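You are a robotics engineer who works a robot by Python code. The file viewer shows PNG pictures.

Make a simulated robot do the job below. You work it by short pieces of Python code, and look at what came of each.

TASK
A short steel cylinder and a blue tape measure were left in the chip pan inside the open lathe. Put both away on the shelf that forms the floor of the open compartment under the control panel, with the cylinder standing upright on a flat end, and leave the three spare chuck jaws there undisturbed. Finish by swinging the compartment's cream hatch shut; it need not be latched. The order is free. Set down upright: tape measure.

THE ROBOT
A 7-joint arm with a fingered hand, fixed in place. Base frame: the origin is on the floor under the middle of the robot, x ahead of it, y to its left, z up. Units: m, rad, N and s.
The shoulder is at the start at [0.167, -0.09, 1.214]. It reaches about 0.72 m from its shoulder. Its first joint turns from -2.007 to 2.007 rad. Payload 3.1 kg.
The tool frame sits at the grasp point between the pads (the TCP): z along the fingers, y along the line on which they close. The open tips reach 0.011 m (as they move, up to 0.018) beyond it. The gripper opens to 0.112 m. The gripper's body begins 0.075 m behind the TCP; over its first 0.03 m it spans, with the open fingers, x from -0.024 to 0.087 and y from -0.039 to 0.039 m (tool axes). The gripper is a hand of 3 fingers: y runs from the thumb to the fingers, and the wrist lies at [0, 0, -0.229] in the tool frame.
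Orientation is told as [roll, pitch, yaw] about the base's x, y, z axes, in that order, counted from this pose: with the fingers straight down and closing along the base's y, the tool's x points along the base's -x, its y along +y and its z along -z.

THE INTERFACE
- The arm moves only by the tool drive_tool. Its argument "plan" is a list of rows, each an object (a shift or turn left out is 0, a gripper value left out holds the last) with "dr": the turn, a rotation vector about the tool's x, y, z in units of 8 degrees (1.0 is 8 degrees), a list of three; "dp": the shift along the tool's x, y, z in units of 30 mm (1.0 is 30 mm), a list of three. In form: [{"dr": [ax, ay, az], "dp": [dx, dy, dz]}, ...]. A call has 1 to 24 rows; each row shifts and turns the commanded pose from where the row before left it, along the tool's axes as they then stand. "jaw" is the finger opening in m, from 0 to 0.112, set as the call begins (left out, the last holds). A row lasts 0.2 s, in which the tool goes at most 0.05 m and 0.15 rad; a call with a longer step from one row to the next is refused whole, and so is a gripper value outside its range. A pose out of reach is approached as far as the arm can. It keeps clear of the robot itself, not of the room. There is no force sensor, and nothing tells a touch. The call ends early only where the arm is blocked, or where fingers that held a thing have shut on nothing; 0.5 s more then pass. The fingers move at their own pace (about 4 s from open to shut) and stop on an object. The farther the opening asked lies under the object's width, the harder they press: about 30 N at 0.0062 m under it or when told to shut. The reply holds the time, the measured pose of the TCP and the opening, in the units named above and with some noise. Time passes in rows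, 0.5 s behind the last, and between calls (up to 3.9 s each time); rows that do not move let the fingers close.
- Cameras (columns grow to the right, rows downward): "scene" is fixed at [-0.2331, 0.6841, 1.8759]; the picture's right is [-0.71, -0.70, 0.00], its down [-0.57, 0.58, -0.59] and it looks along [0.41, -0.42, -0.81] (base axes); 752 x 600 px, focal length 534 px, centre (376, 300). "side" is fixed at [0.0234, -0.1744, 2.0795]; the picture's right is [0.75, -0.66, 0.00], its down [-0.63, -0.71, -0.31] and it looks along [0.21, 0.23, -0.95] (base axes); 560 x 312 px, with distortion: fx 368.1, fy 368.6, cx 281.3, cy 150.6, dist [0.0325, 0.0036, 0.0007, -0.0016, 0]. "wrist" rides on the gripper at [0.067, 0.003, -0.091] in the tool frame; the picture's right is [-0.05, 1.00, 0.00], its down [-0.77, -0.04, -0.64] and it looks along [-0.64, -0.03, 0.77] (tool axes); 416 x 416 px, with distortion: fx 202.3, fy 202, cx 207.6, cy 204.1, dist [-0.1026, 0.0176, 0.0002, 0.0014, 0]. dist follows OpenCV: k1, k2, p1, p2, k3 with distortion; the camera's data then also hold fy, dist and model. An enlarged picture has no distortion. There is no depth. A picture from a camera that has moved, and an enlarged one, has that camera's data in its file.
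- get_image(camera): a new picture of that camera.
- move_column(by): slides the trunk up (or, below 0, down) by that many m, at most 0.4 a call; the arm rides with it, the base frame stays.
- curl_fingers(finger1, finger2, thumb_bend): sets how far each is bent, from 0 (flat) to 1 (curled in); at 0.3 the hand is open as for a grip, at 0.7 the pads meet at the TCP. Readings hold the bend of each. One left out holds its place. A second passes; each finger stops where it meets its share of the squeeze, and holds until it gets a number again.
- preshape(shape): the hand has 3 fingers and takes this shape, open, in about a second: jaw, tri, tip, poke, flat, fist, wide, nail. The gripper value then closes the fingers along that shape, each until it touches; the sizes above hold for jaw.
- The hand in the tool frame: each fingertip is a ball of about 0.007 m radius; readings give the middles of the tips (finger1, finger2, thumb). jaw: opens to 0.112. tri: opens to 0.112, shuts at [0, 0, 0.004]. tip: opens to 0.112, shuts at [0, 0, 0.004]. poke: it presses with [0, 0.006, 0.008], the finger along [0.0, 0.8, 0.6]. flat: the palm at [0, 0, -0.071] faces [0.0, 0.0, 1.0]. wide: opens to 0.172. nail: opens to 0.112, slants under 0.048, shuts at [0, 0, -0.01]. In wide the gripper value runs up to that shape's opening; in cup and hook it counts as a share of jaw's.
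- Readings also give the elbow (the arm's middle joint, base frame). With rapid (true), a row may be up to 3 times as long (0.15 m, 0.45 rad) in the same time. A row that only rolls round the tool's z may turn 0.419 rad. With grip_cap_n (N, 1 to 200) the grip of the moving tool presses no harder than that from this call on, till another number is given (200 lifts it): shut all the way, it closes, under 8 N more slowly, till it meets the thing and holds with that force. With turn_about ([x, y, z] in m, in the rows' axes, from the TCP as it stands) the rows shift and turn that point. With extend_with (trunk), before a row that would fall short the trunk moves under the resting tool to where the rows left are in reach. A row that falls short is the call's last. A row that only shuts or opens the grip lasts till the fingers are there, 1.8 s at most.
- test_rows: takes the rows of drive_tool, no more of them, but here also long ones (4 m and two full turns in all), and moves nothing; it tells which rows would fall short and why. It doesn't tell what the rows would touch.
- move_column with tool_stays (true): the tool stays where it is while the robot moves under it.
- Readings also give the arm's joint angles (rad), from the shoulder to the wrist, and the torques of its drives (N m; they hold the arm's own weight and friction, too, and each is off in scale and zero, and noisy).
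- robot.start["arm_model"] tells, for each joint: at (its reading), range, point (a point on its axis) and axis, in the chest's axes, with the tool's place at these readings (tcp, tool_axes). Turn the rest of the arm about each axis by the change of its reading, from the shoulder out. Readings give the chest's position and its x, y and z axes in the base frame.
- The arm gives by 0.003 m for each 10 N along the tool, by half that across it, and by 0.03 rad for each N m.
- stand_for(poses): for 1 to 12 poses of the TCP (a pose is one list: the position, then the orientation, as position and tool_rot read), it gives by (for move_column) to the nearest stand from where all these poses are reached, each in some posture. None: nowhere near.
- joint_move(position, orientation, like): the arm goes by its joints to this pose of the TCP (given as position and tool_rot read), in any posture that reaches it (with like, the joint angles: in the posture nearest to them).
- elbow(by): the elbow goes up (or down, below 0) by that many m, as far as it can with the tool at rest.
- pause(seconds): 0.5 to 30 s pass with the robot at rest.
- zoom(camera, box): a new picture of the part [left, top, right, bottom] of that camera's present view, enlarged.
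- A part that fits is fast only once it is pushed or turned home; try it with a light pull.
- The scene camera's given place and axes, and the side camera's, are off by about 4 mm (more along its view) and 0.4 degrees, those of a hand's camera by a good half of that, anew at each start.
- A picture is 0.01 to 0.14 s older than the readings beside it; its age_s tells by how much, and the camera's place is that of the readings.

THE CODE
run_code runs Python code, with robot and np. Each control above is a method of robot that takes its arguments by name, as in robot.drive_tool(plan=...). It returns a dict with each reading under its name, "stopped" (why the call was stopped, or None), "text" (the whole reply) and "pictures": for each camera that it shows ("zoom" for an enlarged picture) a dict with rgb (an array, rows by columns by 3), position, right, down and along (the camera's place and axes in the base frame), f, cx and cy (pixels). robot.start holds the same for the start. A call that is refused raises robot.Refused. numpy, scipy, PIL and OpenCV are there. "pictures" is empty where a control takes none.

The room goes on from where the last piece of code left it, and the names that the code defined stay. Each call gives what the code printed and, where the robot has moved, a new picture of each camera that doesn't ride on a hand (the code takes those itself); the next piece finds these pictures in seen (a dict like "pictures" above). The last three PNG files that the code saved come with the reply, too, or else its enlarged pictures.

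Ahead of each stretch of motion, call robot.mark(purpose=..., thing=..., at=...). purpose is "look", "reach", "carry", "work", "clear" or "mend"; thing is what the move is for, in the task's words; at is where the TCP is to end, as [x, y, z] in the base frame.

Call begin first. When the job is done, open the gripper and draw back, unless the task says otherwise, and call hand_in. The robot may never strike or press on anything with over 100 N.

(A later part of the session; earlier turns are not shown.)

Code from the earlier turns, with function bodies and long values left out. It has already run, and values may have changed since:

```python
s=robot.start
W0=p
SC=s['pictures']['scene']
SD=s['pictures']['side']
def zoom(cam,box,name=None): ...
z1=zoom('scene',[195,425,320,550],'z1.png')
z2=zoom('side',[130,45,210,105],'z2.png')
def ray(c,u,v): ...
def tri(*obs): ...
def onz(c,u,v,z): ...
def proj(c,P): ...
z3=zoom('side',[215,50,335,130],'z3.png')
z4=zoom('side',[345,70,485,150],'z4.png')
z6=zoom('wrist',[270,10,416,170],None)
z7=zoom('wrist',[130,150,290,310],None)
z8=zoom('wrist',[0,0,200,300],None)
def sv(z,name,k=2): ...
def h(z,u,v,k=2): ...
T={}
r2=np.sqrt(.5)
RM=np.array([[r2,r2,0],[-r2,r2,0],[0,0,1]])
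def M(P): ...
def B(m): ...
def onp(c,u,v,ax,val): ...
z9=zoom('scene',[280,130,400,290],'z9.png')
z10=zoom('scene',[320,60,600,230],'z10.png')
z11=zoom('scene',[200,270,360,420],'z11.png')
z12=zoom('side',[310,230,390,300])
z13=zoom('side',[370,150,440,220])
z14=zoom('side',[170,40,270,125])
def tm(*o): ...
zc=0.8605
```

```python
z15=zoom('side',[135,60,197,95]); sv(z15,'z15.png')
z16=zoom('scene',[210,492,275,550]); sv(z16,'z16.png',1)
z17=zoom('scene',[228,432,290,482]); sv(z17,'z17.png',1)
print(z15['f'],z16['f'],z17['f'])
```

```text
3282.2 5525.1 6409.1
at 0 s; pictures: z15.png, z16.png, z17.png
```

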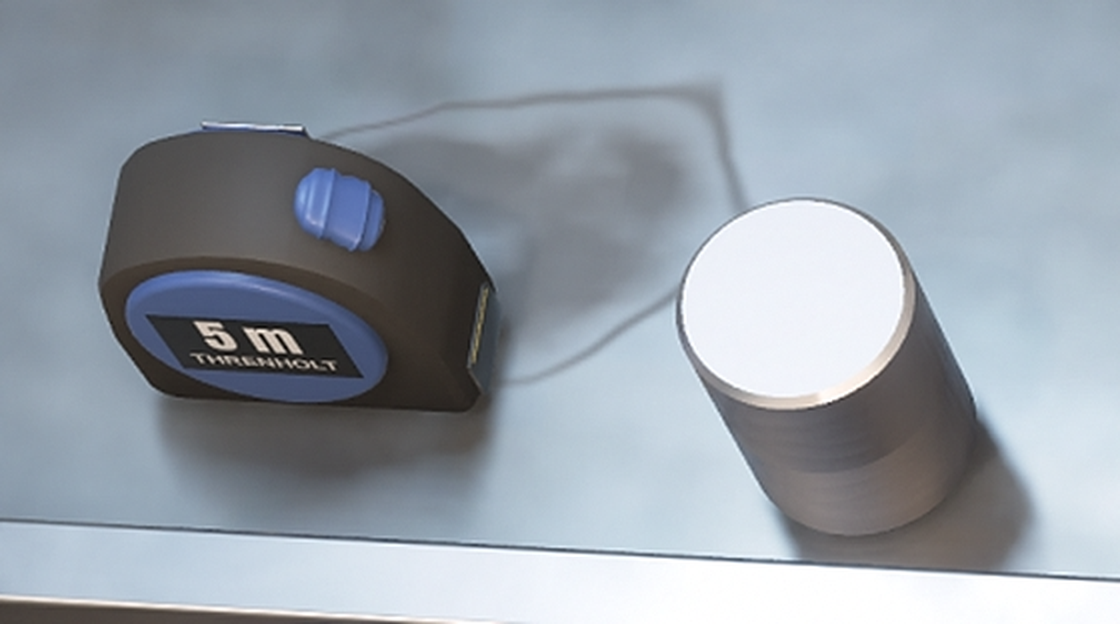

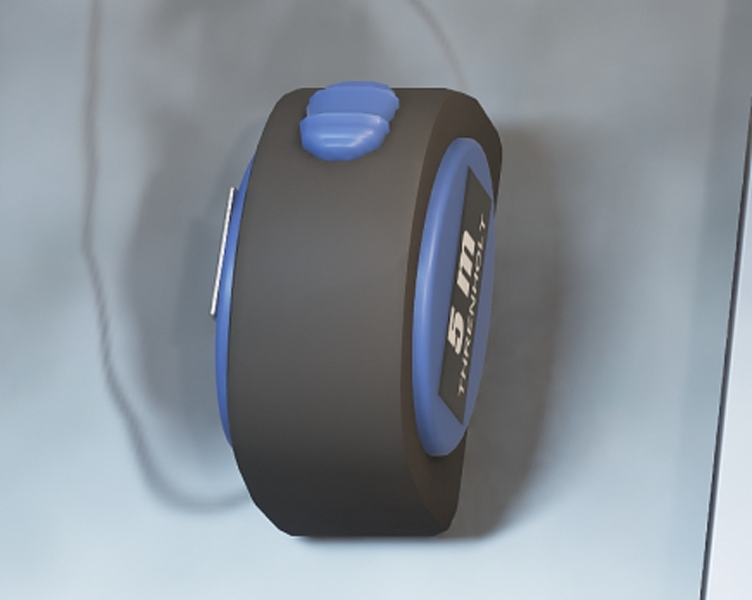

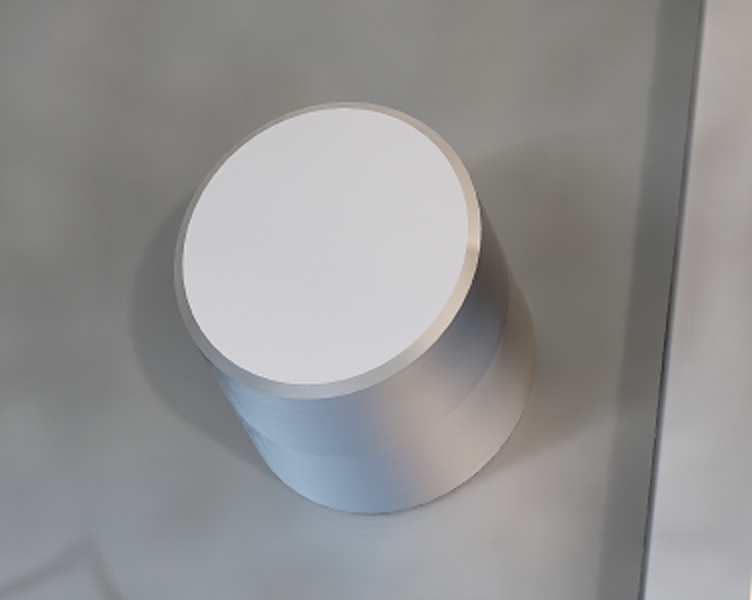

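```python
from scipy.optimize import least_squares
print('cyl top',tm((z17,326,246),h(z15,793,299)))
print('stain tip',tm((z1,177,291),(z2,305,103)))
for nm,o in {'label TL':((z16,440,401),h(z15,146,315)),'label TR':((z16,469,167),h(z15,329,325)),'label BL':((z16,463,425),h(z15,182,368)),'label BR':((z16,491,201),h(z15,362,377)),
 'clip L':((z16,213,316),h(z15,203,124)),'clip R':((z16,232,188),h(z15,304,128)),'btn':((z16,345,115),h(z15,333,205))}.items(): print(nm,tm(*o))
# cylinder fit per camera
def fit(c,top,bot,zt):
    def res(x):
        r=[]
        for u,v in top: r.append(np.linalg.norm(onp2(c,u,v,zt-0.002)[:2]-x[:2])-x[2])
        for u,v in bot: r.append(np.linalg.norm(onp2(c,u,v,x[3])[:2]-x[:2])-x[2])
        return r
    f=least_squares(res,[-0.278,0.554,0.025,0.8]); return f.x.round(4),np.abs(f.fun).max().round(4)
def onp2(c,u,v,z):
    o,d=ray(c,u,v); o=o@RM; d=d@RM
    return o+d*(z-o[2])/d[2]
print(fit(z17,[(174,265),(345,101),(481,232),(310,398)],[(372,513),(535,355),(480,467),(300,492)],0.861))
k=lambda L:[((u+.5)/2-.5,(v+.5)/2-.5) for u,v in L]
print(fit(z15,k([(676,310),(805,197),(916,290),(790,409)]),k([(850,535),(976,420),(935,505),(790,517)]),0.861))
print('tape bottom edge',onp(*h(z15,168,397),1,0.553),onp(*h(z15,466,412),1,0.553))
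for u,v in [(99,288),(110,272),(190,255),(280,268),(370,298),(440,352),(150,380),(480,395)]: print('profile',onp(*h(z15,u,v),1,0.554))
print('rail',onp(*h(z15,0,521),1,0.495),onp(*h(z15,1119,579),1,0.495),onp(z16,701,598,1,0.495),onp(z17,701,0,1,0.495))
for z in (0.84,0.85,0.86): print(z,'inner',onp(*h(z15,0,521),2,z),onp(z16,701,598,2,z),'outer',onp(*h(z15,0,596),2,z),onp(z1,505,598,2,z))
print('wall',onp(z11,111,440,2,0.80),onp(z11,420,440,2,0.80))
```

```text
cyl top (array([-0.2787,  0.5545,  0.8627]), [0.0021, 0.0021])
stain tip (array([-0.3235,  0.6373,  0.8034]), [0.0031, 0.0031])
label TL (array([-0.4187,  0.5498,  0.8497]), [0.002, 0.002])
label TR (array([-0.3796,  0.5497,  0.8502]), [0.0018, 0.0018])
label BL (array([-0.4183,  0.5495,  0.8286]), [0.0015, 0.0015])
label BR (array([-0.3798,  0.5498,  0.8279]), [0.0017, 0.0017])
clip L (array([-0.4081,  0.5878,  0.8642]), [0.0018, 0.0018])
clip R (array([-0.3866,  0.5879,  0.8643]), [0.0019, 0.0019])
btn (array([-0.3756,  0.5684,  0.8684]), [0.0014, 0.0014])
(array([-0.2786,  0.5531,  0.0247,  0.8025]), np.float64(0.0002))
(array([-0.2788,  0.5579,  0.025 ,  0.8034]), np.float64(0.0003))
tape bottom edge [-0.4274  0.553   0.8112] [-0.3622  0.553   0.8117]
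profile [-0.4261  0.554   0.8565]
profile [-0.4211  0.554   0.8637]
profile [-0.4011  0.554   0.8728]
profile [-0.3834  0.554   0.8693]
profile [-0.3681  0.554   0.8584]
profile [-0.3603  0.554   0.8364]
profile [-0.4295  0.554   0.8167]
profile [-0.3574  0.554   0.8179]
rail [-0.4332  0.495   0.8642] [-0.2011  0.495   0.8652] [-0.456   0.495   0.8724] [-0.2403  0.495   0.8677]
0.84 inner [-0.4447  0.507   0.84  ] [-0.4497  0.5007  0.84  ] outer [-0.4415  0.4897  0.84  ] [-0.4495  0.482   0.84  ]
0.85 inner [-0.44   0.502  0.85 ] [-0.4517  0.4989  0.85  ] outer [-0.4368  0.4849  0.85  ] [-0.4514  0.4805  0.85  ]
0.86 inner [-0.4352  0.4971  0.86  ] [-0.4536  0.4972  0.86  ] outer [-0.4321  0.4801  0.86  ] [-0.4533  0.4789  0.86  ]
wall [-0.09    0.6807  0.8   ] [-0.0907  0.5074  0.8   ]
at 0 s; pictures: none, as the robot has not moved
```

```python
from scipy.spatial.transform import Rotation as Rot, Slerp
print('plate FL top',tri((SC,423,262),(SD,231,138.5)))
P=tri((SC,423,262),(SD,231,138.5))[0]
o,d=ray(SC,421,288); t=((P[:2]-o[:2])@d[:2])/(d[:2]@d[:2]); print('bottom',o+t*d)
print('plate back right',onz(SD,242,265,P[2]),'right edge',onz(SD,290,222,P[2]))
print('mast',tri((SC,526,322),(SD,178,191)))
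AM=s['arm_model']; q0=np.array(AM['at']); LIM=np.array(AM['range'])
def fk(q,cz=1.235):
    R=np.eye(3);t=np.zeros(3);pts=[];axs=[]
    for i in range(7):
        p=np.array(AM['point'][i]);a=np.array(AM['axis'][i]);a=a/np.linalg.norm(a)
        pts.append(R@p+t);axs.append(R@a)
        Ri=Rot.from_rotvec(a*(q[i]-q0[i])).as_matrix()
        t=t+R@(p-Ri@p);R=R@Ri
    C=np.array(s['chest axes']).T;c=np.array([0.0018,-0.0002,cz])
    return C@(R@np.array(AM['tcp'])+t)+c,C@R@np.array(AM['tool_axes']).T,np.array(pts)@C.T+c,np.array(axs)@C.T
print(fk(q0)[0],fk(q0)[2])
R0=np.diag([-1.,1,-1])
def Rof(rpy): return Rot.from_euler('xyz',rpy).as_matrix()@R0
def rpy(R): return Rot.from_matrix(R@R0).as_euler('xyz')
def Rh(tilt,yaw=45,roll=0): return Rof(np.radians([roll,-tilt,yaw]))
print(Rh(42).round(3))
def rows(p,R,poses):
    out=[]
    for p2,R2 in poses:
        out.append({'dp':(R.T@(p2-p)/0.03).tolist(),'dr':(Rot.from_matrix(R.T@R2).as_rotvec()/np.radians(8)).tolist()}); p,R=p2,R2
    return out
cur=s
def pose(r): return np.array(r['position']),Rof(r['tool_rot'])
Rg=Rh(42)
def tcp_for(m,R,off=0.010): return B(m)-R[:,2]*off
G=[tcp_for(m,Rg) for m in ([-0.2787,0.5545,0.843],[-0.2787,0.5545,0.94],[-0.396,0.568,0.837],[-0.396,0.568,0.93],[0.265,0.575,0.843],[0.28,0.5,0.837],[0,0.39,0.93])]
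print(robot.stand_for(poses=[list(g)+list(rpy(Rg)) for g in G]))
print(robot.test_rows(plan=rows(*pose(cur),[(B([-0.1,0.33,1.15]),Rh(20,40)),(B([-0.27,0.48,1.05]),Rg),(G[1],Rg),(G[0],Rg)])))
```

```text
plate FL top (array([0.1499, 0.1775, 1.1257]), [0.0012, 0.0012])
bottom [0.14765557 0.17581869 1.04663617]
plate back right [-0.0378 -0.0976  1.1257] right edge [ 0.1204 -0.0987  1.1257]
mast (array([-0.0535,  0.1544,  1.1242]), [0.0087, 0.0087])
[0.4025417  0.03443807 1.19008195] [[ 6.06004400e-02 -8.26340000e-04  1.13514140e+00]
 [ 1.67916440e-01 -9.07434600e-02  1.21507920e+00]
 [ 1.67936440e-01 -9.07334600e-02  1.23507920e+00]
 [ 2.04862800e-01 -7.10016800e-02  1.46923270e+00]
 [ 2.75353000e-01 -3.34708800e-02  1.47434345e+00]
 [ 4.02470440e-01  3.44523000e-02  1.41878230e+00]
 [ 4.02500440e-01  3.44173400e-02  1.34878220e+00]]
[[-0.525 -0.707  0.473]
 [-0.525  0.707  0.473]
 [-0.669  0.    -0.743]]
{'stopped': None, 'text': 'by: None', 'by': None, 'pictures': {}}
{'stopped': None, 'text': 'every row is in reach\nfingertips at the last pose, as now bent (base frame): [[0.141, 0.623, 0.84], [0.152, 0.634, 0.853], [0.234, 0.54, 0.847]]', 'every row is in reach': '', 'fingertips at the last pose, as now bent (base frame)': [[0.141, 0.623, 0.84], [0.152, 0.634, 0.853], [0.234, 0.54, 0.847]], 'pictures': {}}
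at 0 s; pictures: scene, side
```

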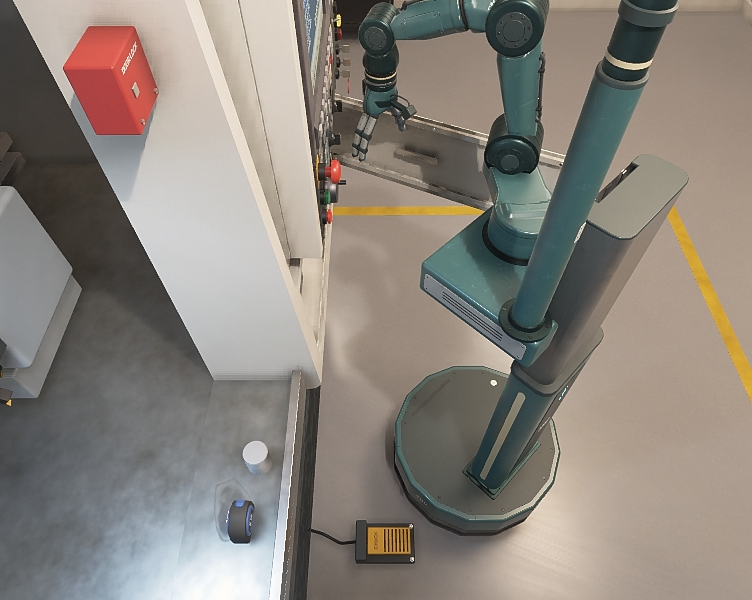

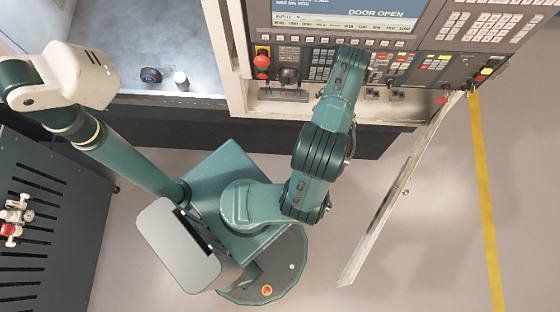

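```python
for g in G: print(M(g),robot.stand_for(poses=[list(g)+list(rpy(Rg))])['text'])
def ik(p,R,cz,qi,q1=None):
    def res(q):
        pp,RR,_,_=fk(q,cz)
        r=list(pp-p)+list(0.3*Rot.from_matrix(RR@R.T).as_rotvec())+list(1e-4*(q-qi))
        if q1 is not None: r.append(0.3*(q[0]-q1))
        return r
    f=least_squares(res,np.clip(qi,LIM[:,0]+1e-3,LIM[:,1]-1e-3),bounds=(LIM[:,0],LIM[:,1]))
    return f.x,np.abs(f.fun[:6]).max()
for cz in (1.235,1.1,1.0,0.92,0.85):
    print(cz)
    for g in G:
        w_=g-0.229*Rg[:,2]; hd=np.arctan2(w_[1],w_[0]-0.06)
        q,e=ik(g,Rg,cz,np.array([-hd,0,0.8,1.0,0.5,0.5,-1.5]))
        print('  ',M(g),q.round(2),round(e,4))
```

```text
[-0.2787  0.5478  0.8504] by: None
[-0.2787  0.5478  0.9474] by: None
[-0.396   0.5613  0.8444] by: None
[-0.396   0.5613  0.9374] by: None
[0.265  0.5683 0.8504] by: -0.1
[0.28   0.4933 0.8444] by: 0.0
[-0.      0.3833  0.9374] by: -0.1
1.235
   [-0.2787  0.5478  0.8504] [-1.95  0.59  1.5   1.24 -2.14  0.45  1.07] 0.0
   [-0.2787  0.5478  0.9474] [-0.37 -1.45  1.47  0.73 -0.97  0.77  0.13] 0.0
   [-0.396   0.5613  0.8444] [-1.66 -0.    1.91  0.29 -0.98  0.65  0.01] 0.0122
   [-0.396   0.5613  0.9374] [-1.81  0.2   1.47  0.8  -1.05  0.6   0.07] 0.0
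   [0.265  0.5683 0.8504] [-0.01 -0.34  1.4   1.61 -0.5  -0.62 -1.48] 0.0
   [0.28   0.4933 0.8444] [ 0.13 -0.39  1.39  1.85 -0.48 -0.82 -1.64] 0.0
   [-0.      0.3833  0.9374] [-1.89  1.68  1.04  2.56 -0.41 -1.14 -1.84] 0.0
1.1
   [-0.2787  0.5478  0.8504] [-1.83  0.43  0.97  1.7  -1.92  0.43  0.87] 0.0
   [-0.2787  0.5478  0.9474] [-1.81  0.4   0.66  1.76 -1.36  0.41  0.27] 0.0
   [-0.396   0.5613  0.8444] [-1.83  0.23  1.31  0.94 -1.03  0.61  0.04] 0.0
   [-0.396   0.5613  0.9374] [-1.74  0.11  1.03  1.07 -0.87  0.71 -0.14] 0.0
   [0.265  0.5683 0.8504] [ 1.14 -1.72  1.27  0.99  0.72  0.21 -2.44] 0.0
   [0.28   0.4933 0.8444] [ 1.65 -2.09  1.28  1.    0.96  0.28 -2.78] 0.0
   [-0.      0.3833  0.9374] [-1.95  1.76  0.25  2.57 -1.02 -0.46 -1.08] 0.0249
1.0
   [-0.2787  0.5478  0.8504] [-1.81  0.4   0.65  1.76 -1.34  0.41  0.24] 0.0
   [-0.2787  0.5478  0.9474] [-1.89  0.51  0.46  1.61 -0.77  0.57 -0.42] 0.0
   [-0.396   0.5613  0.8444] [-1.82  0.21  1.03  1.04 -0.85  0.72 -0.19] 0.0
   [-0.396   0.5613  0.9374] [-1.79  0.18  0.89  0.89 -0.66  0.93 -0.45] 0.0
   [0.265  0.5683 0.8504] [ 0.85 -1.43  0.81  1.44  0.71  0.22 -2.43] 0.0
   [0.28   0.4933 0.8444] [ 1.33 -1.81  0.82  1.46  0.93  0.25 -2.72] 0.0
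   [-0.      0.3833  0.9374] [-1.95  1.72 -0.28  2.57  1.04  0.41 -3.  ] 0.0032
0.92
   [-0.2787  0.5478  0.8504] [-1.92  0.55  0.5   1.63 -0.83  0.53 -0.35] 0.0
   [-0.2787  0.5478  0.9474] [-1.82  0.41  0.37  1.39 -0.56  0.83 -0.68] 0.0
   [-0.396   0.5613  0.8444] [-1.74  0.1   0.89  0.94 -0.7   0.9  -0.39] 0.0
   [-0.396   0.5613  0.9374] [-1.66 -0.    1.02  0.29 -0.56  1.34 -0.71] 0.0019
   [0.265  0.5683 0.8504] [ 0.39 -0.89  0.42  1.76  0.65  0.31 -2.41] 0.0
   [0.28   0.4933 0.8444] [ 0.78 -1.25  0.36  1.89  0.84  0.28 -2.62] 0.0
   [-0.      0.3833  0.9374] [-1.95  1.76 -0.31  2.24  0.63  0.71 -2.55] 0.0181
0.85
   [-0.2787  0.5478  0.8504] [-1.71  0.25  0.36  1.52 -0.65  0.75 -0.54] 0.0
   [-0.2787  0.5478  0.9474] [-1.73  0.29  0.39  1.05 -0.47  1.13 -0.83] 0.0
   [-0.396   0.5613  0.8444] [-1.74  0.11  0.92  0.58 -0.58  1.17 -0.62] 0.0
   [-0.396   0.5613  0.9374] [-1.66 -0.    0.89  0.29 -0.55  1.4  -0.77] 0.019
   [0.265  0.5683 0.8504] [ 0.08 -0.48  0.21  1.74  0.5   0.55 -2.3 ] 0.0
   [0.28   0.4933 0.8444] [ 0.33 -0.68  0.04  1.99  0.62  0.51 -2.46] 0.0
   [-0.      0.3833  0.9374] [-1.95  1.75 -0.31  1.9   0.46  1.01 -2.3 ] 0.019
at 0 s; pictures: scene, side
```

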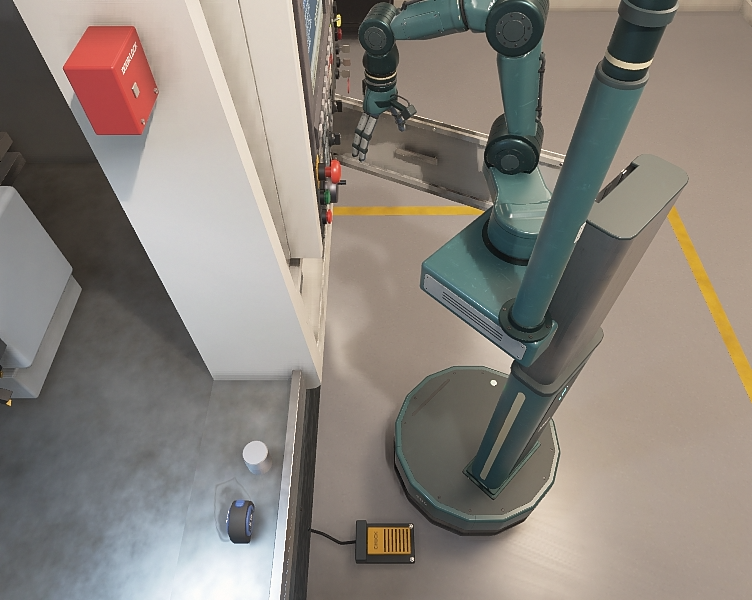

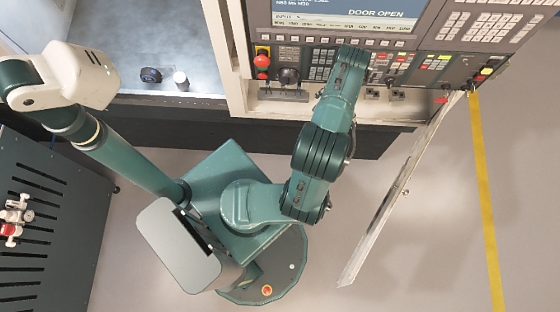

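```python
from scipy.interpolate import PchipInterpolator, CubicSpline
def path(way,vmax=0.04,wmax=0.12,n=None,ease=True):
    # way: rows of (a,b,z,tilt,yaw,roll) of the TCP, machine position and degrees
    W=np.array(way,float)
    d=np.maximum(np.linalg.norm(np.diff(W[:,:3],axis=0),axis=1)/vmax,np.linalg.norm(np.radians(np.diff(W[:,3:],axis=0)),axis=1)/wmax)
    t=np.r_[0,np.cumsum(d)]; f=PchipInterpolator(t,W)
    tt=np.linspace(0,t[-1],400);X=f(tt)
    dd=np.maximum(np.linalg.norm(np.diff(X[:,:3],axis=0),axis=1)/vmax,np.linalg.norm(np.radians(np.diff(X[:,3:],axis=0)),axis=1)/wmax)
    L=np.r_[0,np.cumsum(dd)]
    if n is None: n=int(np.ceil(L[-1]+(2 if ease else 0)))
    w=np.ones(n)
    if ease:
        for i in range(n): w[i]=min(1,(i+1)/3,(n-i)/3)
    u=np.cumsum(w)/w.sum()*L[-1]
    Y=f(np.interp(u,L,tt))
    return [(B(y[:3]),Rh(y[3],y[4],y[5])) for y in Y]
def wp(r):
    e=np.degrees(r['tool_rot']); return list(np.array(r['position'])@RM)+[-e[1],e[2],e[0]]
def C(a,b,z,tilt=42,yaw=45,off=0.010): return list(tcp_for([a,b,z],Rh(tilt,yaw),off)@RM)+[tilt,yaw,0]
def follow(q,poses,cz):
    out=[]
    for p,R in poses:
        for it in range(60):
            pp,RR,P,A=fk(q,cz)
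            e=np.r_[p-pp,Rot.from_matrix(R@RR.T).as_rotvec()]
            if np.abs(e).max()<2e-4: break
            J=np.r_[np.cross(A,pp-P).T,A.T]
            dq=J.T@np.linalg.solve(J@J.T+1e-5*np.eye(6),e)
            q=np.clip(q+dq*min(1,0.05/np.abs(dq).max()),LIM[:,0],LIM[:,1])
        out.append((q.copy(),np.abs(e).max()))
    return out
BOX={'wall':([-0.09,0.448,0.76],[-0.02,0.7,2.0]),'panel':([-0.01,0.415,1.09],[0.66,0.7,1.9]),'top':([-0.03,0.448,1.06],[0.68,0.7,1.1]),
 'knobs':([0.03,0.372,1.14],[0.66,0.43,1.31]),'rail':([-0.9,0.477,0.7],[-0.09,0.498,0.861]),'sill':([-0.09,0.448,0.7],[0.68,0.468,0.815])}
def clear(q,cz):
    pp,RR,P,A=fk(q,cz); S=[]
    for t in np.linspace(0,1,8): S.append(('fore',P[4]+(P[5]-P[4])*t,0.033)); S.append(('hand',P[5]+RR[:,2]*0.13*t,0.036)); S.append(('upper',P[2]+(P[3]-P[2])*t,0.045))
    S+=[('elbow',P[3],0.062),('cam',pp+RR@[0.072,0,-0.096],0.02)]
    best=(9,)
    for nm,c,r in S:
        c=c@RM
        for k,(lo,hi) in BOX.items():
            d=np.linalg.norm(c-np.clip(c,lo,hi))-r
            if d<best[0]: best=(round(d,3),nm,k)
    return best
def sim(q,poses,cz,every=2):
    o=follow(np.array(q),poses,cz)
    for i,((q,e),(p,R)) in enumerate(zip(o,poses)):
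        if i%every==0 or i==len(o)-1: print(i,M(p).round(3),q.round(2),round(e,3),clear(q,cz))
    return o[-1][0]
for cz in (0.92,):
    st=wp(s); st[2]+=cz-1.235
    q=q0
    legs=[[st,[0.1,0.37,0.89,18,40,0],[-0.12,0.385,0.92,36,45,0],C(-0.279,0.475,0.935),C(-0.279,0.5545,0.843)],
      [C(-0.279,0.5545,0.843),C(-0.275,0.545,0.915),C(-0.23,0.44,0.925),C(-0.12,0.385,0.9),C(0.05,0.385,0.89),C(0.22,0.43,0.88),C(0.265,0.5,0.87),C(0.265,0.57,0.845)],
      [C(0.265,0.57,0.845),C(0.26,0.49,0.89),C(0.2,0.42,0.89),C(0.05,0.395,0.89),C(-0.14,0.395,0.9),C(-0.36,0.48,0.92),C(-0.396,0.52,0.89),C(-0.396,0.568,0.837)],
      [C(-0.396,0.568,0.837),C(-0.38,0.55,0.91),C(-0.28,0.44,0.915),C(-0.14,0.39,0.9),C(0.05,0.39,0.89),C(0.24,0.43,0.875),C(0.28,0.5,0.86),C(0.28,0.5,0.84)]]
    for L in legs:
        print('leg'); q=sim(q,path(L),cz)
```

```text
leg
0 [0.256 0.314 0.874] [ 0.69 -1.2   0.04  1.9  -0.    1.19 -1.09] 0.0 (np.float64(0.034), 'hand', 'knobs')
2 [0.232 0.329 0.876] [ 0.65 -1.27  0.01  1.93 -0.03  1.14 -1.16] 0.0 (np.float64(0.03), 'hand', 'knobs')
4 [0.195 0.346 0.88 ] [ 0.6  -1.38 -0.04  1.98 -0.05  1.07 -1.21] 0.0 (np.float64(0.03), 'hand', 'knobs')
6 [0.138 0.363 0.886] [ 0.52 -1.52 -0.1   2.04 -0.1   0.97 -1.16] 0.0 (np.float64(0.036), 'hand', 'knobs')
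8 [0.063 0.374 0.894] [ 0.39 -1.71 -0.14  2.08 -0.27  0.9  -0.84] 0.0 (np.float64(0.053), 'hand', 'knobs')
10 [-0.013  0.377  0.905] [ 0.25 -1.89 -0.09  2.03 -0.48  0.92 -0.45] 0.0 (np.float64(0.081), 'hand', 'knobs')
12 [-0.089  0.382  0.916] [ 0.09 -1.98  0.05  1.88 -0.63  1.01 -0.18] 0.0 (np.float64(0.086), 'hand', 'wall')
14 [-0.163  0.395  0.926] [-0.09 -1.92  0.23  1.64 -0.7   1.13 -0.08] 0.0 (np.float64(0.099), 'hand', 'wall')
16 [-0.233  0.424  0.936] [-0.32 -1.73  0.42  1.34 -0.72  1.22 -0.11] 0.0 (np.float64(0.111), 'elbow', 'knobs')
18 [-0.279  0.478  0.94 ] [-0.52 -1.45  0.59  1.07 -0.71  1.24 -0.23] 0.0 (np.float64(0.109), 'elbow', 'knobs')
20 [-0.279  0.527  0.882] [-0.49 -1.36  0.74  1.06 -0.73  1.07 -0.22] 0.0 (np.float64(0.06), 'hand', 'rail')
22 [-0.279  0.548  0.85 ] [-0.49 -1.32  0.83  1.04 -0.75  0.99 -0.21] 0.0 (np.float64(0.027), 'hand', 'rail')
leg
0 [-0.279  0.548  0.864] [-0.51 -1.3   0.8   1.02 -0.74  1.02 -0.24] 0.0 (np.float64(0.034), 'cam', 'rail')
2 [-0.273  0.534  0.924] [-0.56 -1.27  0.68  0.99 -0.69  1.15 -0.34] 0.0 (np.float64(0.086), 'cam', 'rail')
4 [-0.246  0.46   0.932] [-0.37 -1.61  0.51  1.25 -0.74  1.18 -0.16] 0.0 (np.float64(0.103), 'elbow', 'knobs')
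6 [-0.194  0.404  0.925] [-0.16 -1.91  0.33  1.55 -0.78  1.15  0.  ] 0.0 (np.float64(0.115), 'hand', 'wall')
8 [-0.123  0.378  0.908] [ 0.07 -2.1   0.15  1.88 -0.84  1.03  0.1 ] 0.0 (np.float64(0.104), 'hand', 'wall')
10 [-0.044  0.378  0.902] [ 0.26 -2.12 -0.04  2.14 -0.88  0.87  0.04] 0.0 (np.float64(0.1), 'hand', 'wall')
12 [0.034 0.378 0.898] [ 0.43 -2.02 -0.22  2.33 -0.88  0.68 -0.15] 0.0 (np.float64(0.11), 'hand', 'wall')
14 [0.113 0.385 0.894] [ 0.58 -1.77 -0.29  2.42 -0.7   0.41 -0.61] 0.0 (np.float64(0.118), 'hand', 'panel')
16 [0.188 0.407 0.89 ] [ 0.74 -1.5  -0.15  2.31  0.06  0.25 -1.65] 0.0 (np.float64(0.104), 'hand', 'panel')
18 [0.25  0.454 0.883] [ 0.83 -1.37  0.13  2.02  0.55  0.32 -2.28] 0.0 (np.float64(0.074), 'hand', 'panel')
20 [0.265 0.527 0.868] [ 0.67 -1.2   0.36  1.76  0.52  0.34 -2.26] 0.0 (np.float64(0.031), 'hand', 'panel')
22 [0.265 0.563 0.852] [ 0.58 -1.12  0.48  1.64  0.51  0.34 -2.24] 0.0 (np.float64(0.018), 'hand', 'top')
leg
0 [0.265 0.553 0.861] [ 0.6  -1.14  0.44  1.68  0.5   0.35 -2.23] 0.0 (np.float64(0.02), 'hand', 'top')
2 [0.262 0.498 0.895] [ 0.7  -1.22  0.22  1.84  0.46  0.4  -2.2 ] 0.0 (np.float64(0.034), 'hand', 'panel')
4 [0.226 0.43  0.897] [ 0.78 -1.38 -0.03  2.15  0.39  0.32 -2.07] 0.0 (np.float64(0.082), 'hand', 'panel')
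6 [0.154 0.4   0.897] [ 0.56 -1.49 -0.3   2.41 -0.32  0.32 -1.16] 0.0 (np.float64(0.104), 'hand', 'panel')
8 [0.076 0.389 0.897] [ 0.41 -1.79 -0.31  2.42 -0.81  0.55 -0.36] 0.0 (np.float64(0.112), 'hand', 'panel')
10 [-0.003  0.388  0.899] [ 0.21 -1.95 -0.18  2.3  -0.9   0.77 -0.03] 0.0 (np.float64(0.091), 'hand', 'wall')
12 [-0.082  0.388  0.903] [ 0.03 -1.98 -0.    2.09 -0.87  0.94  0.09] 0.0 (np.float64(0.09), 'hand', 'wall')
14 [-0.16   0.389  0.909] [-0.17 -1.91  0.18  1.83 -0.82  1.07  0.12] 0.0 (np.float64(0.107), 'hand', 'wall')
16 [-0.237  0.408  0.917] [-0.39 -1.72  0.38  1.51 -0.78  1.17  0.04] 0.0 (np.float64(0.117), 'elbow', 'knobs')
18 [-0.308  0.441  0.924] [-0.65 -1.42  0.57  1.17 -0.74  1.26 -0.09] 0.0 (np.float64(0.131), 'elbow', 'knobs')
20 [-0.373  0.483  0.924] [-0.99 -1.    0.78  0.81 -0.7   1.31 -0.27] 0.0 (np.float64(0.112), 'hand', 'rail')
22 [-0.396  0.536  0.875] [-1.14 -0.72  0.98  0.64 -0.68  1.21 -0.35] 0.0 (np.float64(0.049), 'cam', 'rail')
24 [-0.396  0.561  0.844] [-1.18 -0.63  1.08  0.59 -0.68  1.14 -0.36] 0.0 (np.float64(0.014), 'cam', 'rail')
leg
0 [-0.395  0.56   0.858] [-1.2  -0.61  1.05  0.58 -0.67  1.16 -0.39] 0.0 (np.float64(0.02), 'cam', 'rail')
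2 [-0.38   0.543  0.917] [-1.17 -0.65  0.9   0.61 -0.65  1.27 -0.45] 0.0 (np.float64(0.075), 'cam', 'rail')
4 [-0.331  0.481  0.922] [-0.78 -1.21  0.68  1.   -0.72  1.24 -0.21] 0.0 (np.float64(0.111), 'hand', 'rail')
6 [-0.272  0.429  0.922] [-0.52 -1.57  0.48  1.33 -0.76  1.21 -0.04] 0.0 (np.float64(0.118), 'elbow', 'knobs')
8 [-0.202  0.395  0.915] [-0.28 -1.83  0.29  1.66 -0.8   1.14  0.09] 0.0 (np.float64(0.122), 'elbow', 'knobs')
10 [-0.124  0.383  0.906] [-0.07 -1.98  0.09  1.96 -0.84  1.02  0.13] 0.0 (np.float64(0.099), 'hand', 'wall')
12 [-0.045  0.383  0.902] [ 0.13 -2.01 -0.1   2.2  -0.88  0.88  0.06] 0.0 (np.float64(0.095), 'hand', 'wall')
14 [0.034 0.383 0.898] [ 0.31 -1.92 -0.27  2.38 -0.88  0.69 -0.14] 0.0 (np.float64(0.106), 'hand', 'wall')
16 [0.113 0.388 0.894] [ 0.53 -1.71 -0.31  2.44 -0.7   0.42 -0.61] 0.0 (np.float64(0.116), 'hand', 'panel')
18 [0.19  0.403 0.888] [ 0.74 -1.49 -0.16  2.33  0.09  0.24 -1.69] 0.0 (np.float64(0.108), 'hand', 'panel')
20 [0.256 0.442 0.88 ] [ 0.86 -1.37  0.12  2.05  0.63  0.32 -2.38] 0.0 (np.float64(0.084), 'hand', 'panel')
22 [0.28  0.493 0.861] [ 0.8  -1.27  0.33  1.84  0.68  0.33 -2.46] 0.0 (np.float64(0.06), 'hand', 'panel')
23 [0.28  0.493 0.847] [ 0.84 -1.32  0.38  1.83  0.76  0.3  -2.54] 0.0 (np.float64(0.068), 'hand', 'panel')
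at 0 s; pictures: none, as the robot has not moved
```

```python
def show(r):
    global cur
    cur=r
    print('t',r['time_s'],'stopped',r['stopped'],'tcpM',np.round(wp(r),4),'gap',r['finger_gap'],'cz',r['chest position'][2])
    print(' q',r['joint angles'],'tau',r['joint torques']);print(' tips',r['fingertips'],r['bend'],'elbowM',M(r['elbow']))
def wrist(name=None):
    p=robot.get_image(camera='wrist')['pictures']['wrist']
    if name: sv(p,name)
    return p
robot.mark(purpose='reach',thing='steel cylinder',at=[float(x) for x in G[0]])
show(robot.move_column(by=-0.295))
W1=wrist('w1.png')
y1=zoom('wrist',[250,130,416,330]); sv(y1,'y1.png')
y2=zoom('wrist',[130,220,330,370]); sv(y2,'y2.png')
```

```text
t 4.1 stopped None tcpM [ 0.2587  0.3097  0.8937 -0.0573 -0.0573 -0.1146] gap 0.1119 cz 0.9397
 q [0.7, -1.189, 0.037, 1.901, 0.0, 1.206, -1.082] tau [0.02, 0.21, -4.24, -3.32, 0.04, -0.12, 0.0]
 tips [[0.0092, 0.0621, 0.0051], [-0.0101, 0.0615, 0.0045], [0.0012, -0.063, 0.0038]] [0.3, 0.3, 0.3] elbowM [0.1943 0.0928 1.1738]
at 4 s; pictures: scene, side, w1.png, y1.png, y2.png
```

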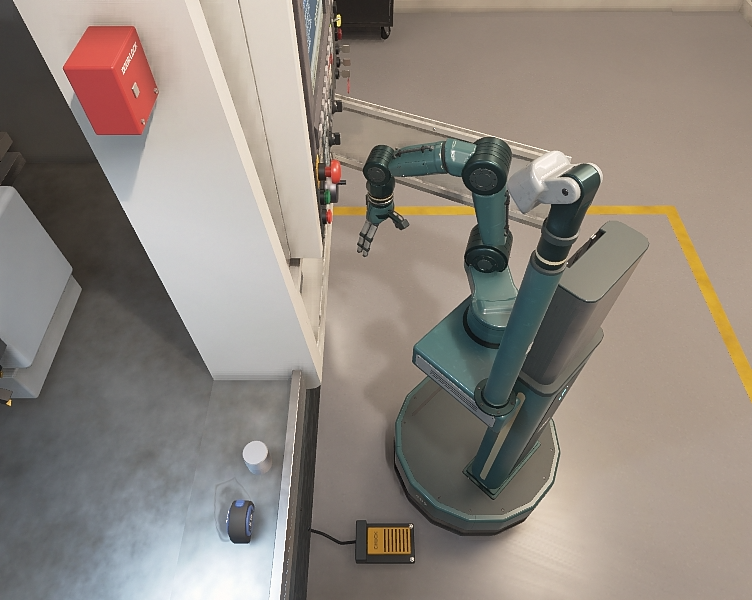

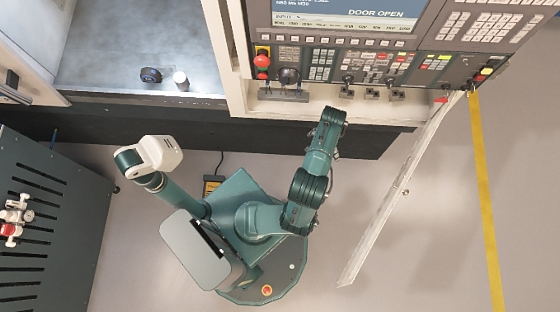

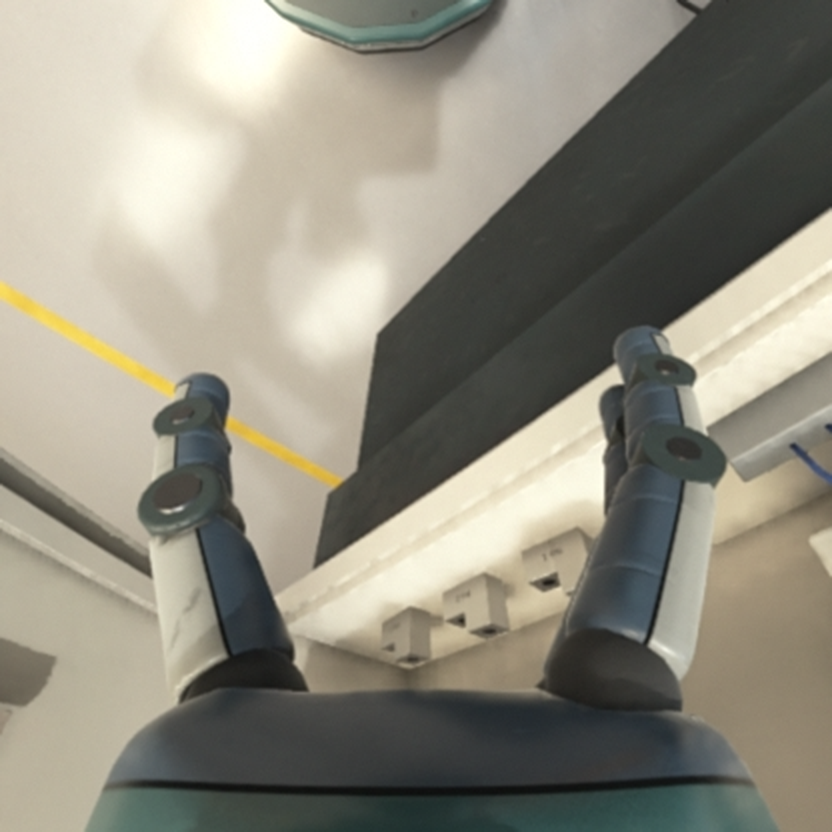

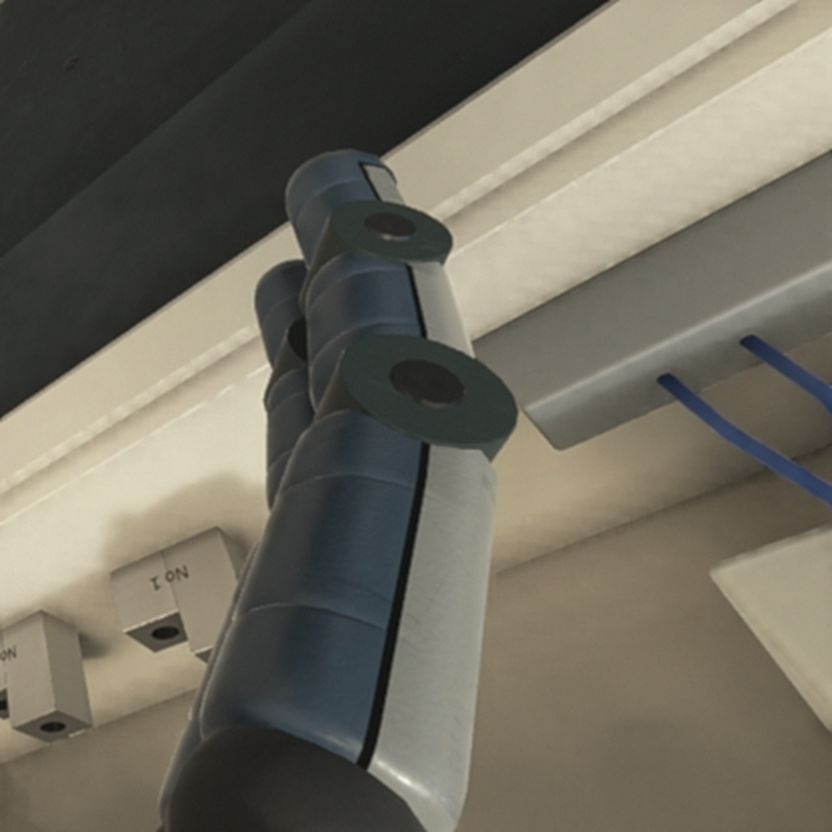

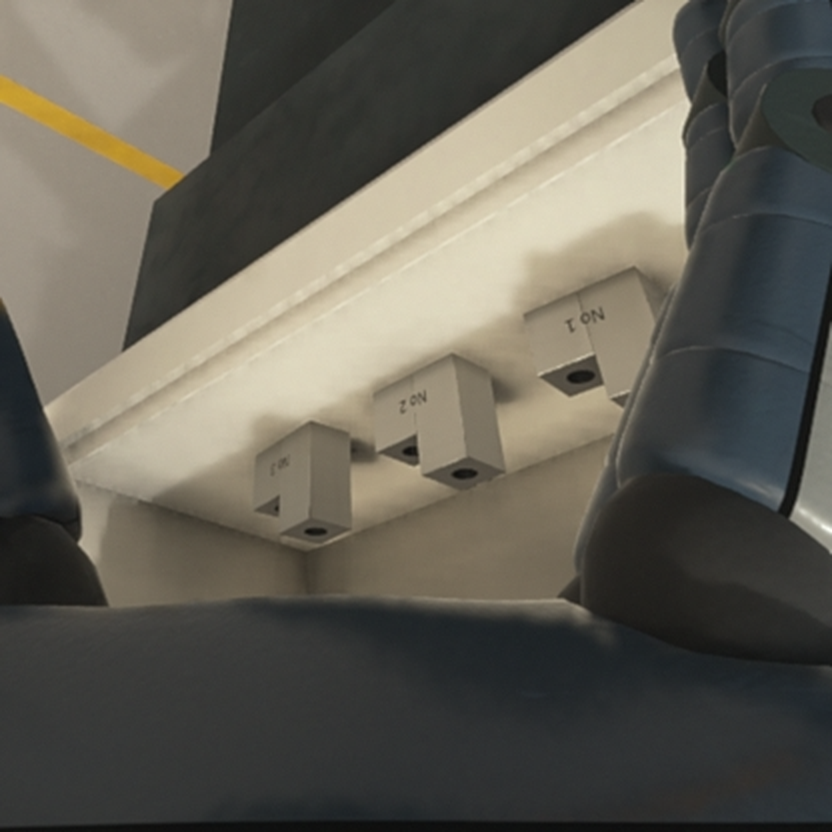

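```python
y3=zoom('side',[330,75,412,121]); sv(y3,'y3.png')
y4=zoom('side',[245,75,335,125]); sv(y4,'y4.png')
y5=zoom('scene',[325,85,445,185]); sv(y5,'y5.png')
for nm,o in {'jaw3hi':(h(z7,399,371),h(y2,316,531)),'jaw2hi':(h(z7,515,282),h(y2,464,473)),'jaw1lo':(h(z7,601,189),h(y2,580,376)),
 'jaw1 bFL':(h(z7,643,103),h(y2,636,267)),'jaw1 bFR':(h(z7,563,161),h(y2,524,314)),'jaw2 bFL':(h(z7,511,209),h(y2,453,353)),'jaw3 bFL':(h(z7,395,300),h(y2,311,421)),
 'duct R topback':(h(z6,140,714),h(y1,559,451)),'wire6':(h(z6,184,653),h(y1,665,380)),'wire5':(h(z6,221,622),h(y1,748,342)),'plate LR':(h(z6,179,728),h(y1,710,572)),'backcorner':(h(z7,390,497),h(y2,307,551))}.items(): print(nm,tm(*o))
```

```text
jaw3hi (array([0.5263, 0.5491, 0.8498]), [0.0007, 0.0007])
jaw2hi (array([0.4315, 0.5498, 0.8499]), [0.0006, 0.0006])
jaw1lo (array([0.3646, 0.5483, 0.8324]), [0.0006, 0.0006])
jaw1 bFL (array([0.3224, 0.539 , 0.8063]), [0.0005, 0.0005])
jaw1 bFR (array([0.3763, 0.536 , 0.8045]), [0.0005, 0.0005])
jaw2 bFL (array([0.4188, 0.538 , 0.8048]), [0.0002, 0.0002])
jaw3 bFL (array([0.5154, 0.5355, 0.8046]), [0.0006, 0.0006])
duct R topback (array([0.2094, 0.5356, 0.8368]), [0.0003, 0.0003])
wire6 (array([0.1774, 0.5239, 0.8369]), [0.0, 0.0])
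wire5 (array([0.1575, 0.5238, 0.8369]), [0.0003, 0.0003])
plate LR (array([0.2012, 0.5253, 0.8855]), [0.0, 0.0])
backcorner (array([0.6602, 0.6613, 0.806 ]), [0.0007, 0.0007])
at 4 s; pictures: y3.png, y4.png, y5.png
```

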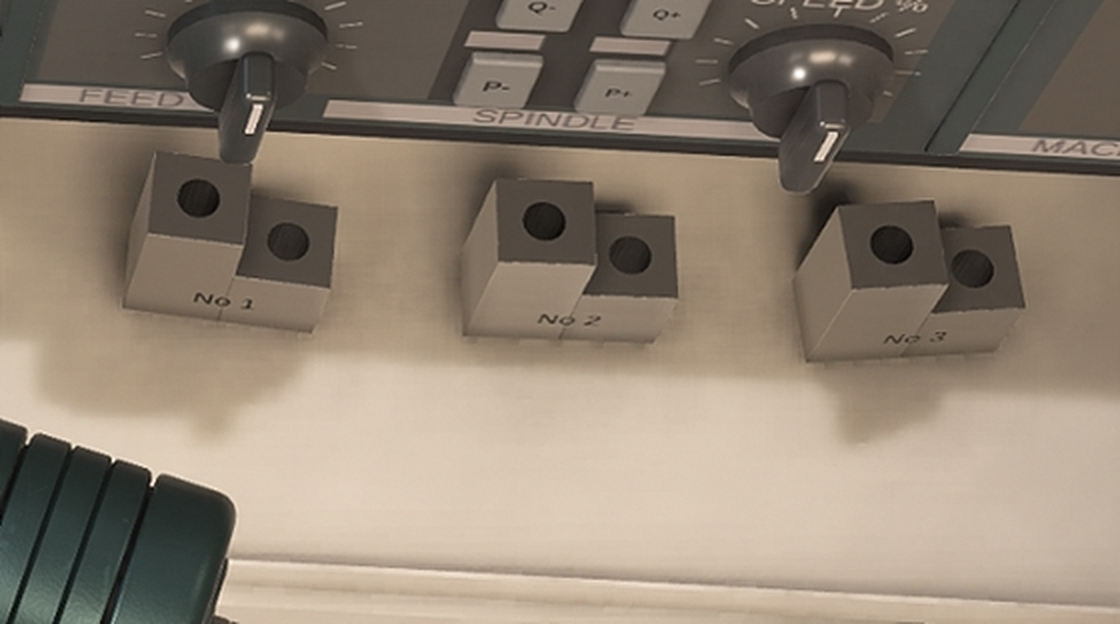

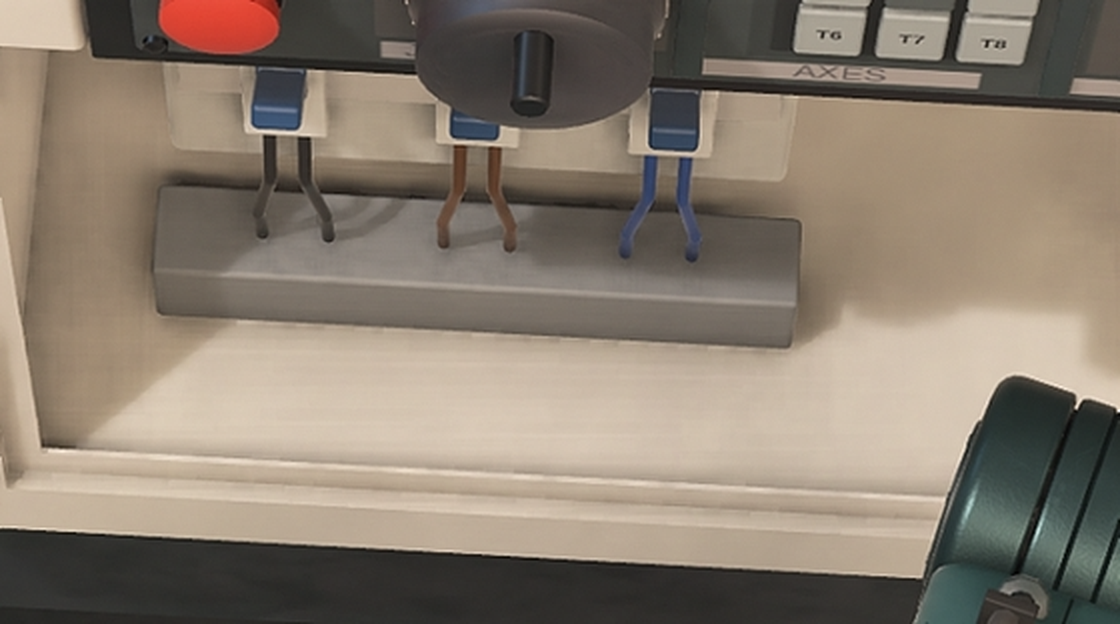

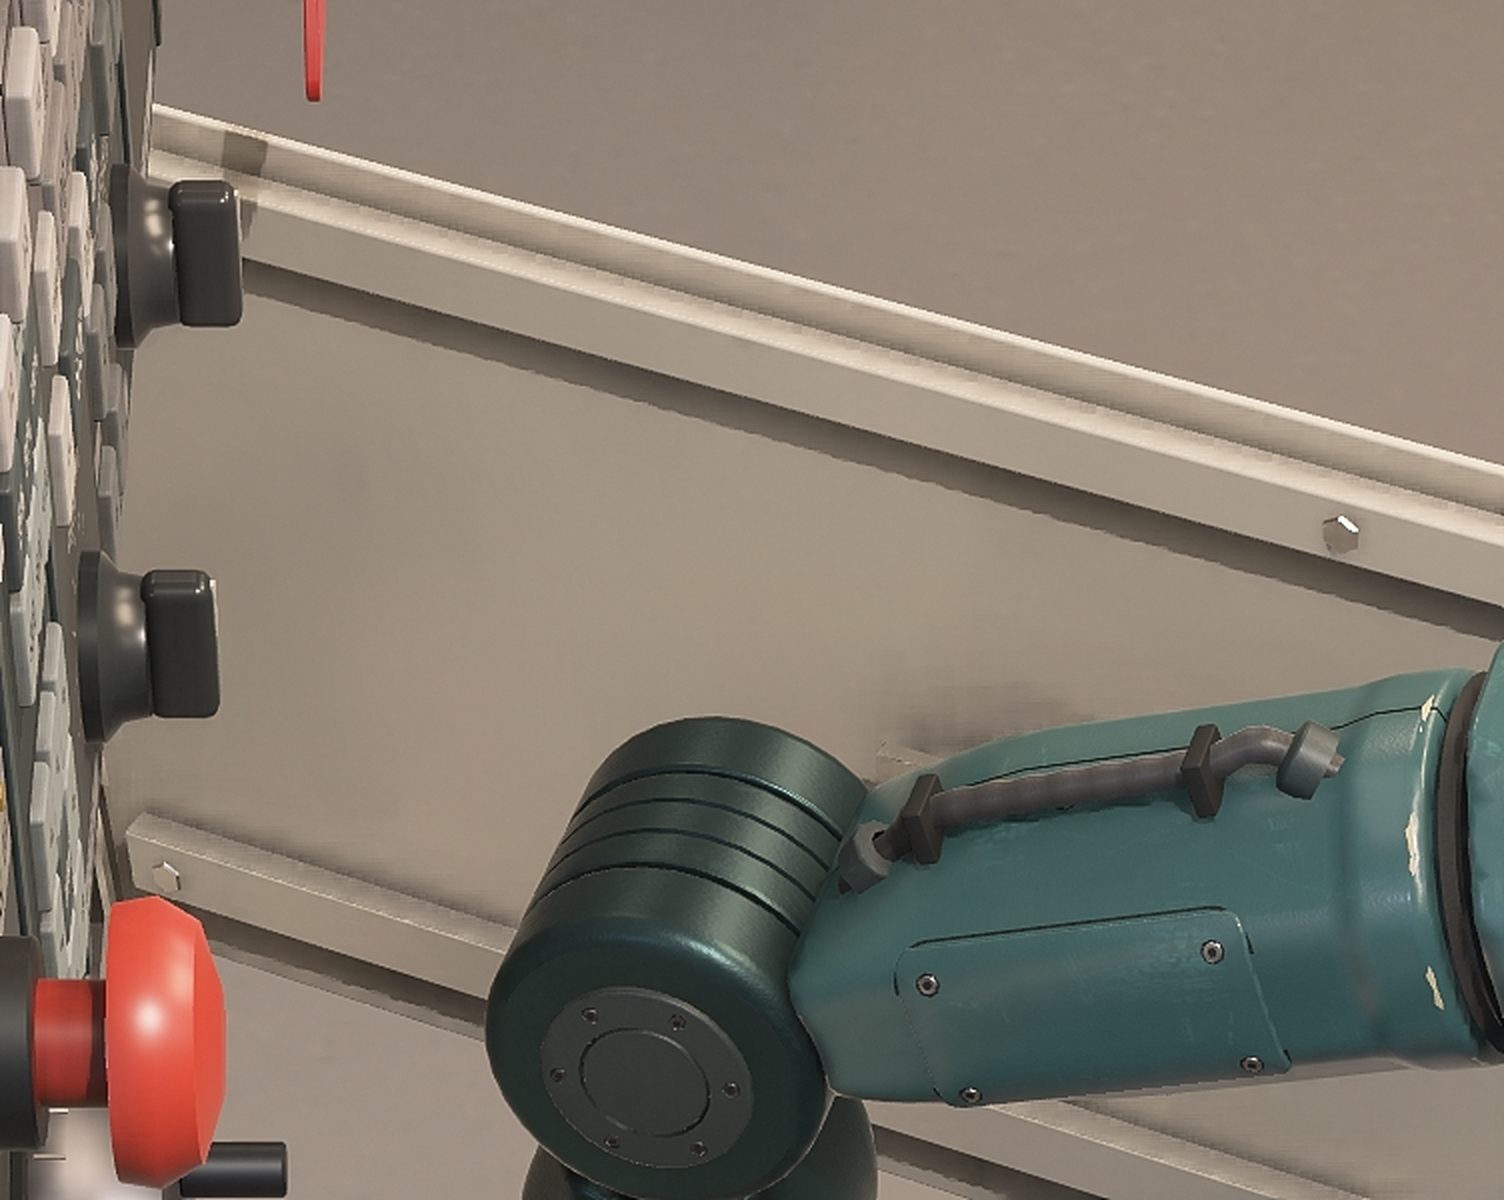

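```python
def plan(way,**k):
    P=path([wp(cur)]+way,**k); return P,rows(*pose(cur),P)
P,rw=plan([[0.15,0.36,0.895,20,30,0],[0.0,0.385,0.91,32,45,0],[-0.14,0.395,0.93,39,45,0],C(-0.279,0.505,0.925)])
sim(cur['joint angles'],P,cur['chest position'][2],3)
t=robot.test_rows(plan=rw); print(len(rw),t['text'])
if 'every row is in reach' in t['text']:
    show(robot.drive_tool(plan=rw,jaw=0.078))
    W2=wrist('w2.png')
    x1=zoom('scene',[195,400,380,550],'x1.png')
```

```text
0 [0.256 0.313 0.894] [ 0.69 -1.21  0.03  1.92 -0.01  1.18 -1.08] 0.0 (np.float64(0.029), 'hand', 'knobs')
3 [0.216 0.337 0.894] [ 0.65 -1.38 -0.07  2.04 -0.09  1.   -1.08] 0.0 (np.float64(0.038), 'hand', 'knobs')
6 [0.134 0.364 0.896] [ 0.53 -1.62 -0.17  2.19 -0.26  0.8  -0.9 ] 0.0 (np.float64(0.06), 'hand', 'knobs')
9 [0.023 0.382 0.907] [ 0.34 -1.86 -0.13  2.17 -0.52  0.76 -0.5 ] 0.0 (np.float64(0.074), 'hand', 'knobs')
12 [-0.09   0.39   0.925] [ 0.1  -1.99  0.07  1.93 -0.72  0.95 -0.09] 0.0 (np.float64(0.081), 'hand', 'wall')
15 [-0.198  0.419  0.932] [-0.18 -1.84  0.36  1.55 -0.76  1.1  -0.02] 0.0 (np.float64(0.107), 'hand', 'wall')
18 [-0.271  0.488  0.932] [-0.47 -1.46  0.61  1.15 -0.73  1.15 -0.19] 0.0 (np.float64(0.099), 'elbow', 'knobs')
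19 [-0.279  0.498  0.932] [-0.51 -1.41  0.64  1.1  -0.73  1.15 -0.21] 0.0 (np.float64(0.101), 'elbow', 'knobs')
20 every row is in reach
fingertips at the last pose, as now bent (base frame): [[0.108, 0.589, 0.923], [0.118, 0.6, 0.937], [0.201, 0.506, 0.931]]
t 9.2 stopped None tcpM [-0.2793  0.4964  0.934  41.8832 45.1491 -0.1719] gap 0.0756 cz 0.9393
 q [-0.459, -1.47, 0.661, 1.058, -0.719, 1.176, -0.227] tau [-0.16, 0.05, -9.06, -3.47, -0.39, -0.18, 0.01]
 tips [[0.0096, 0.0453, 0.005], [-0.0106, 0.0466, 0.0048], [-0.0004, -0.0469, 0.0034]] [0.42, 0.42, 0.44] elbowM [-0.0681  0.2467  1.1073]
at 9 s; pictures: scene, side, w2.png, x1.png
```

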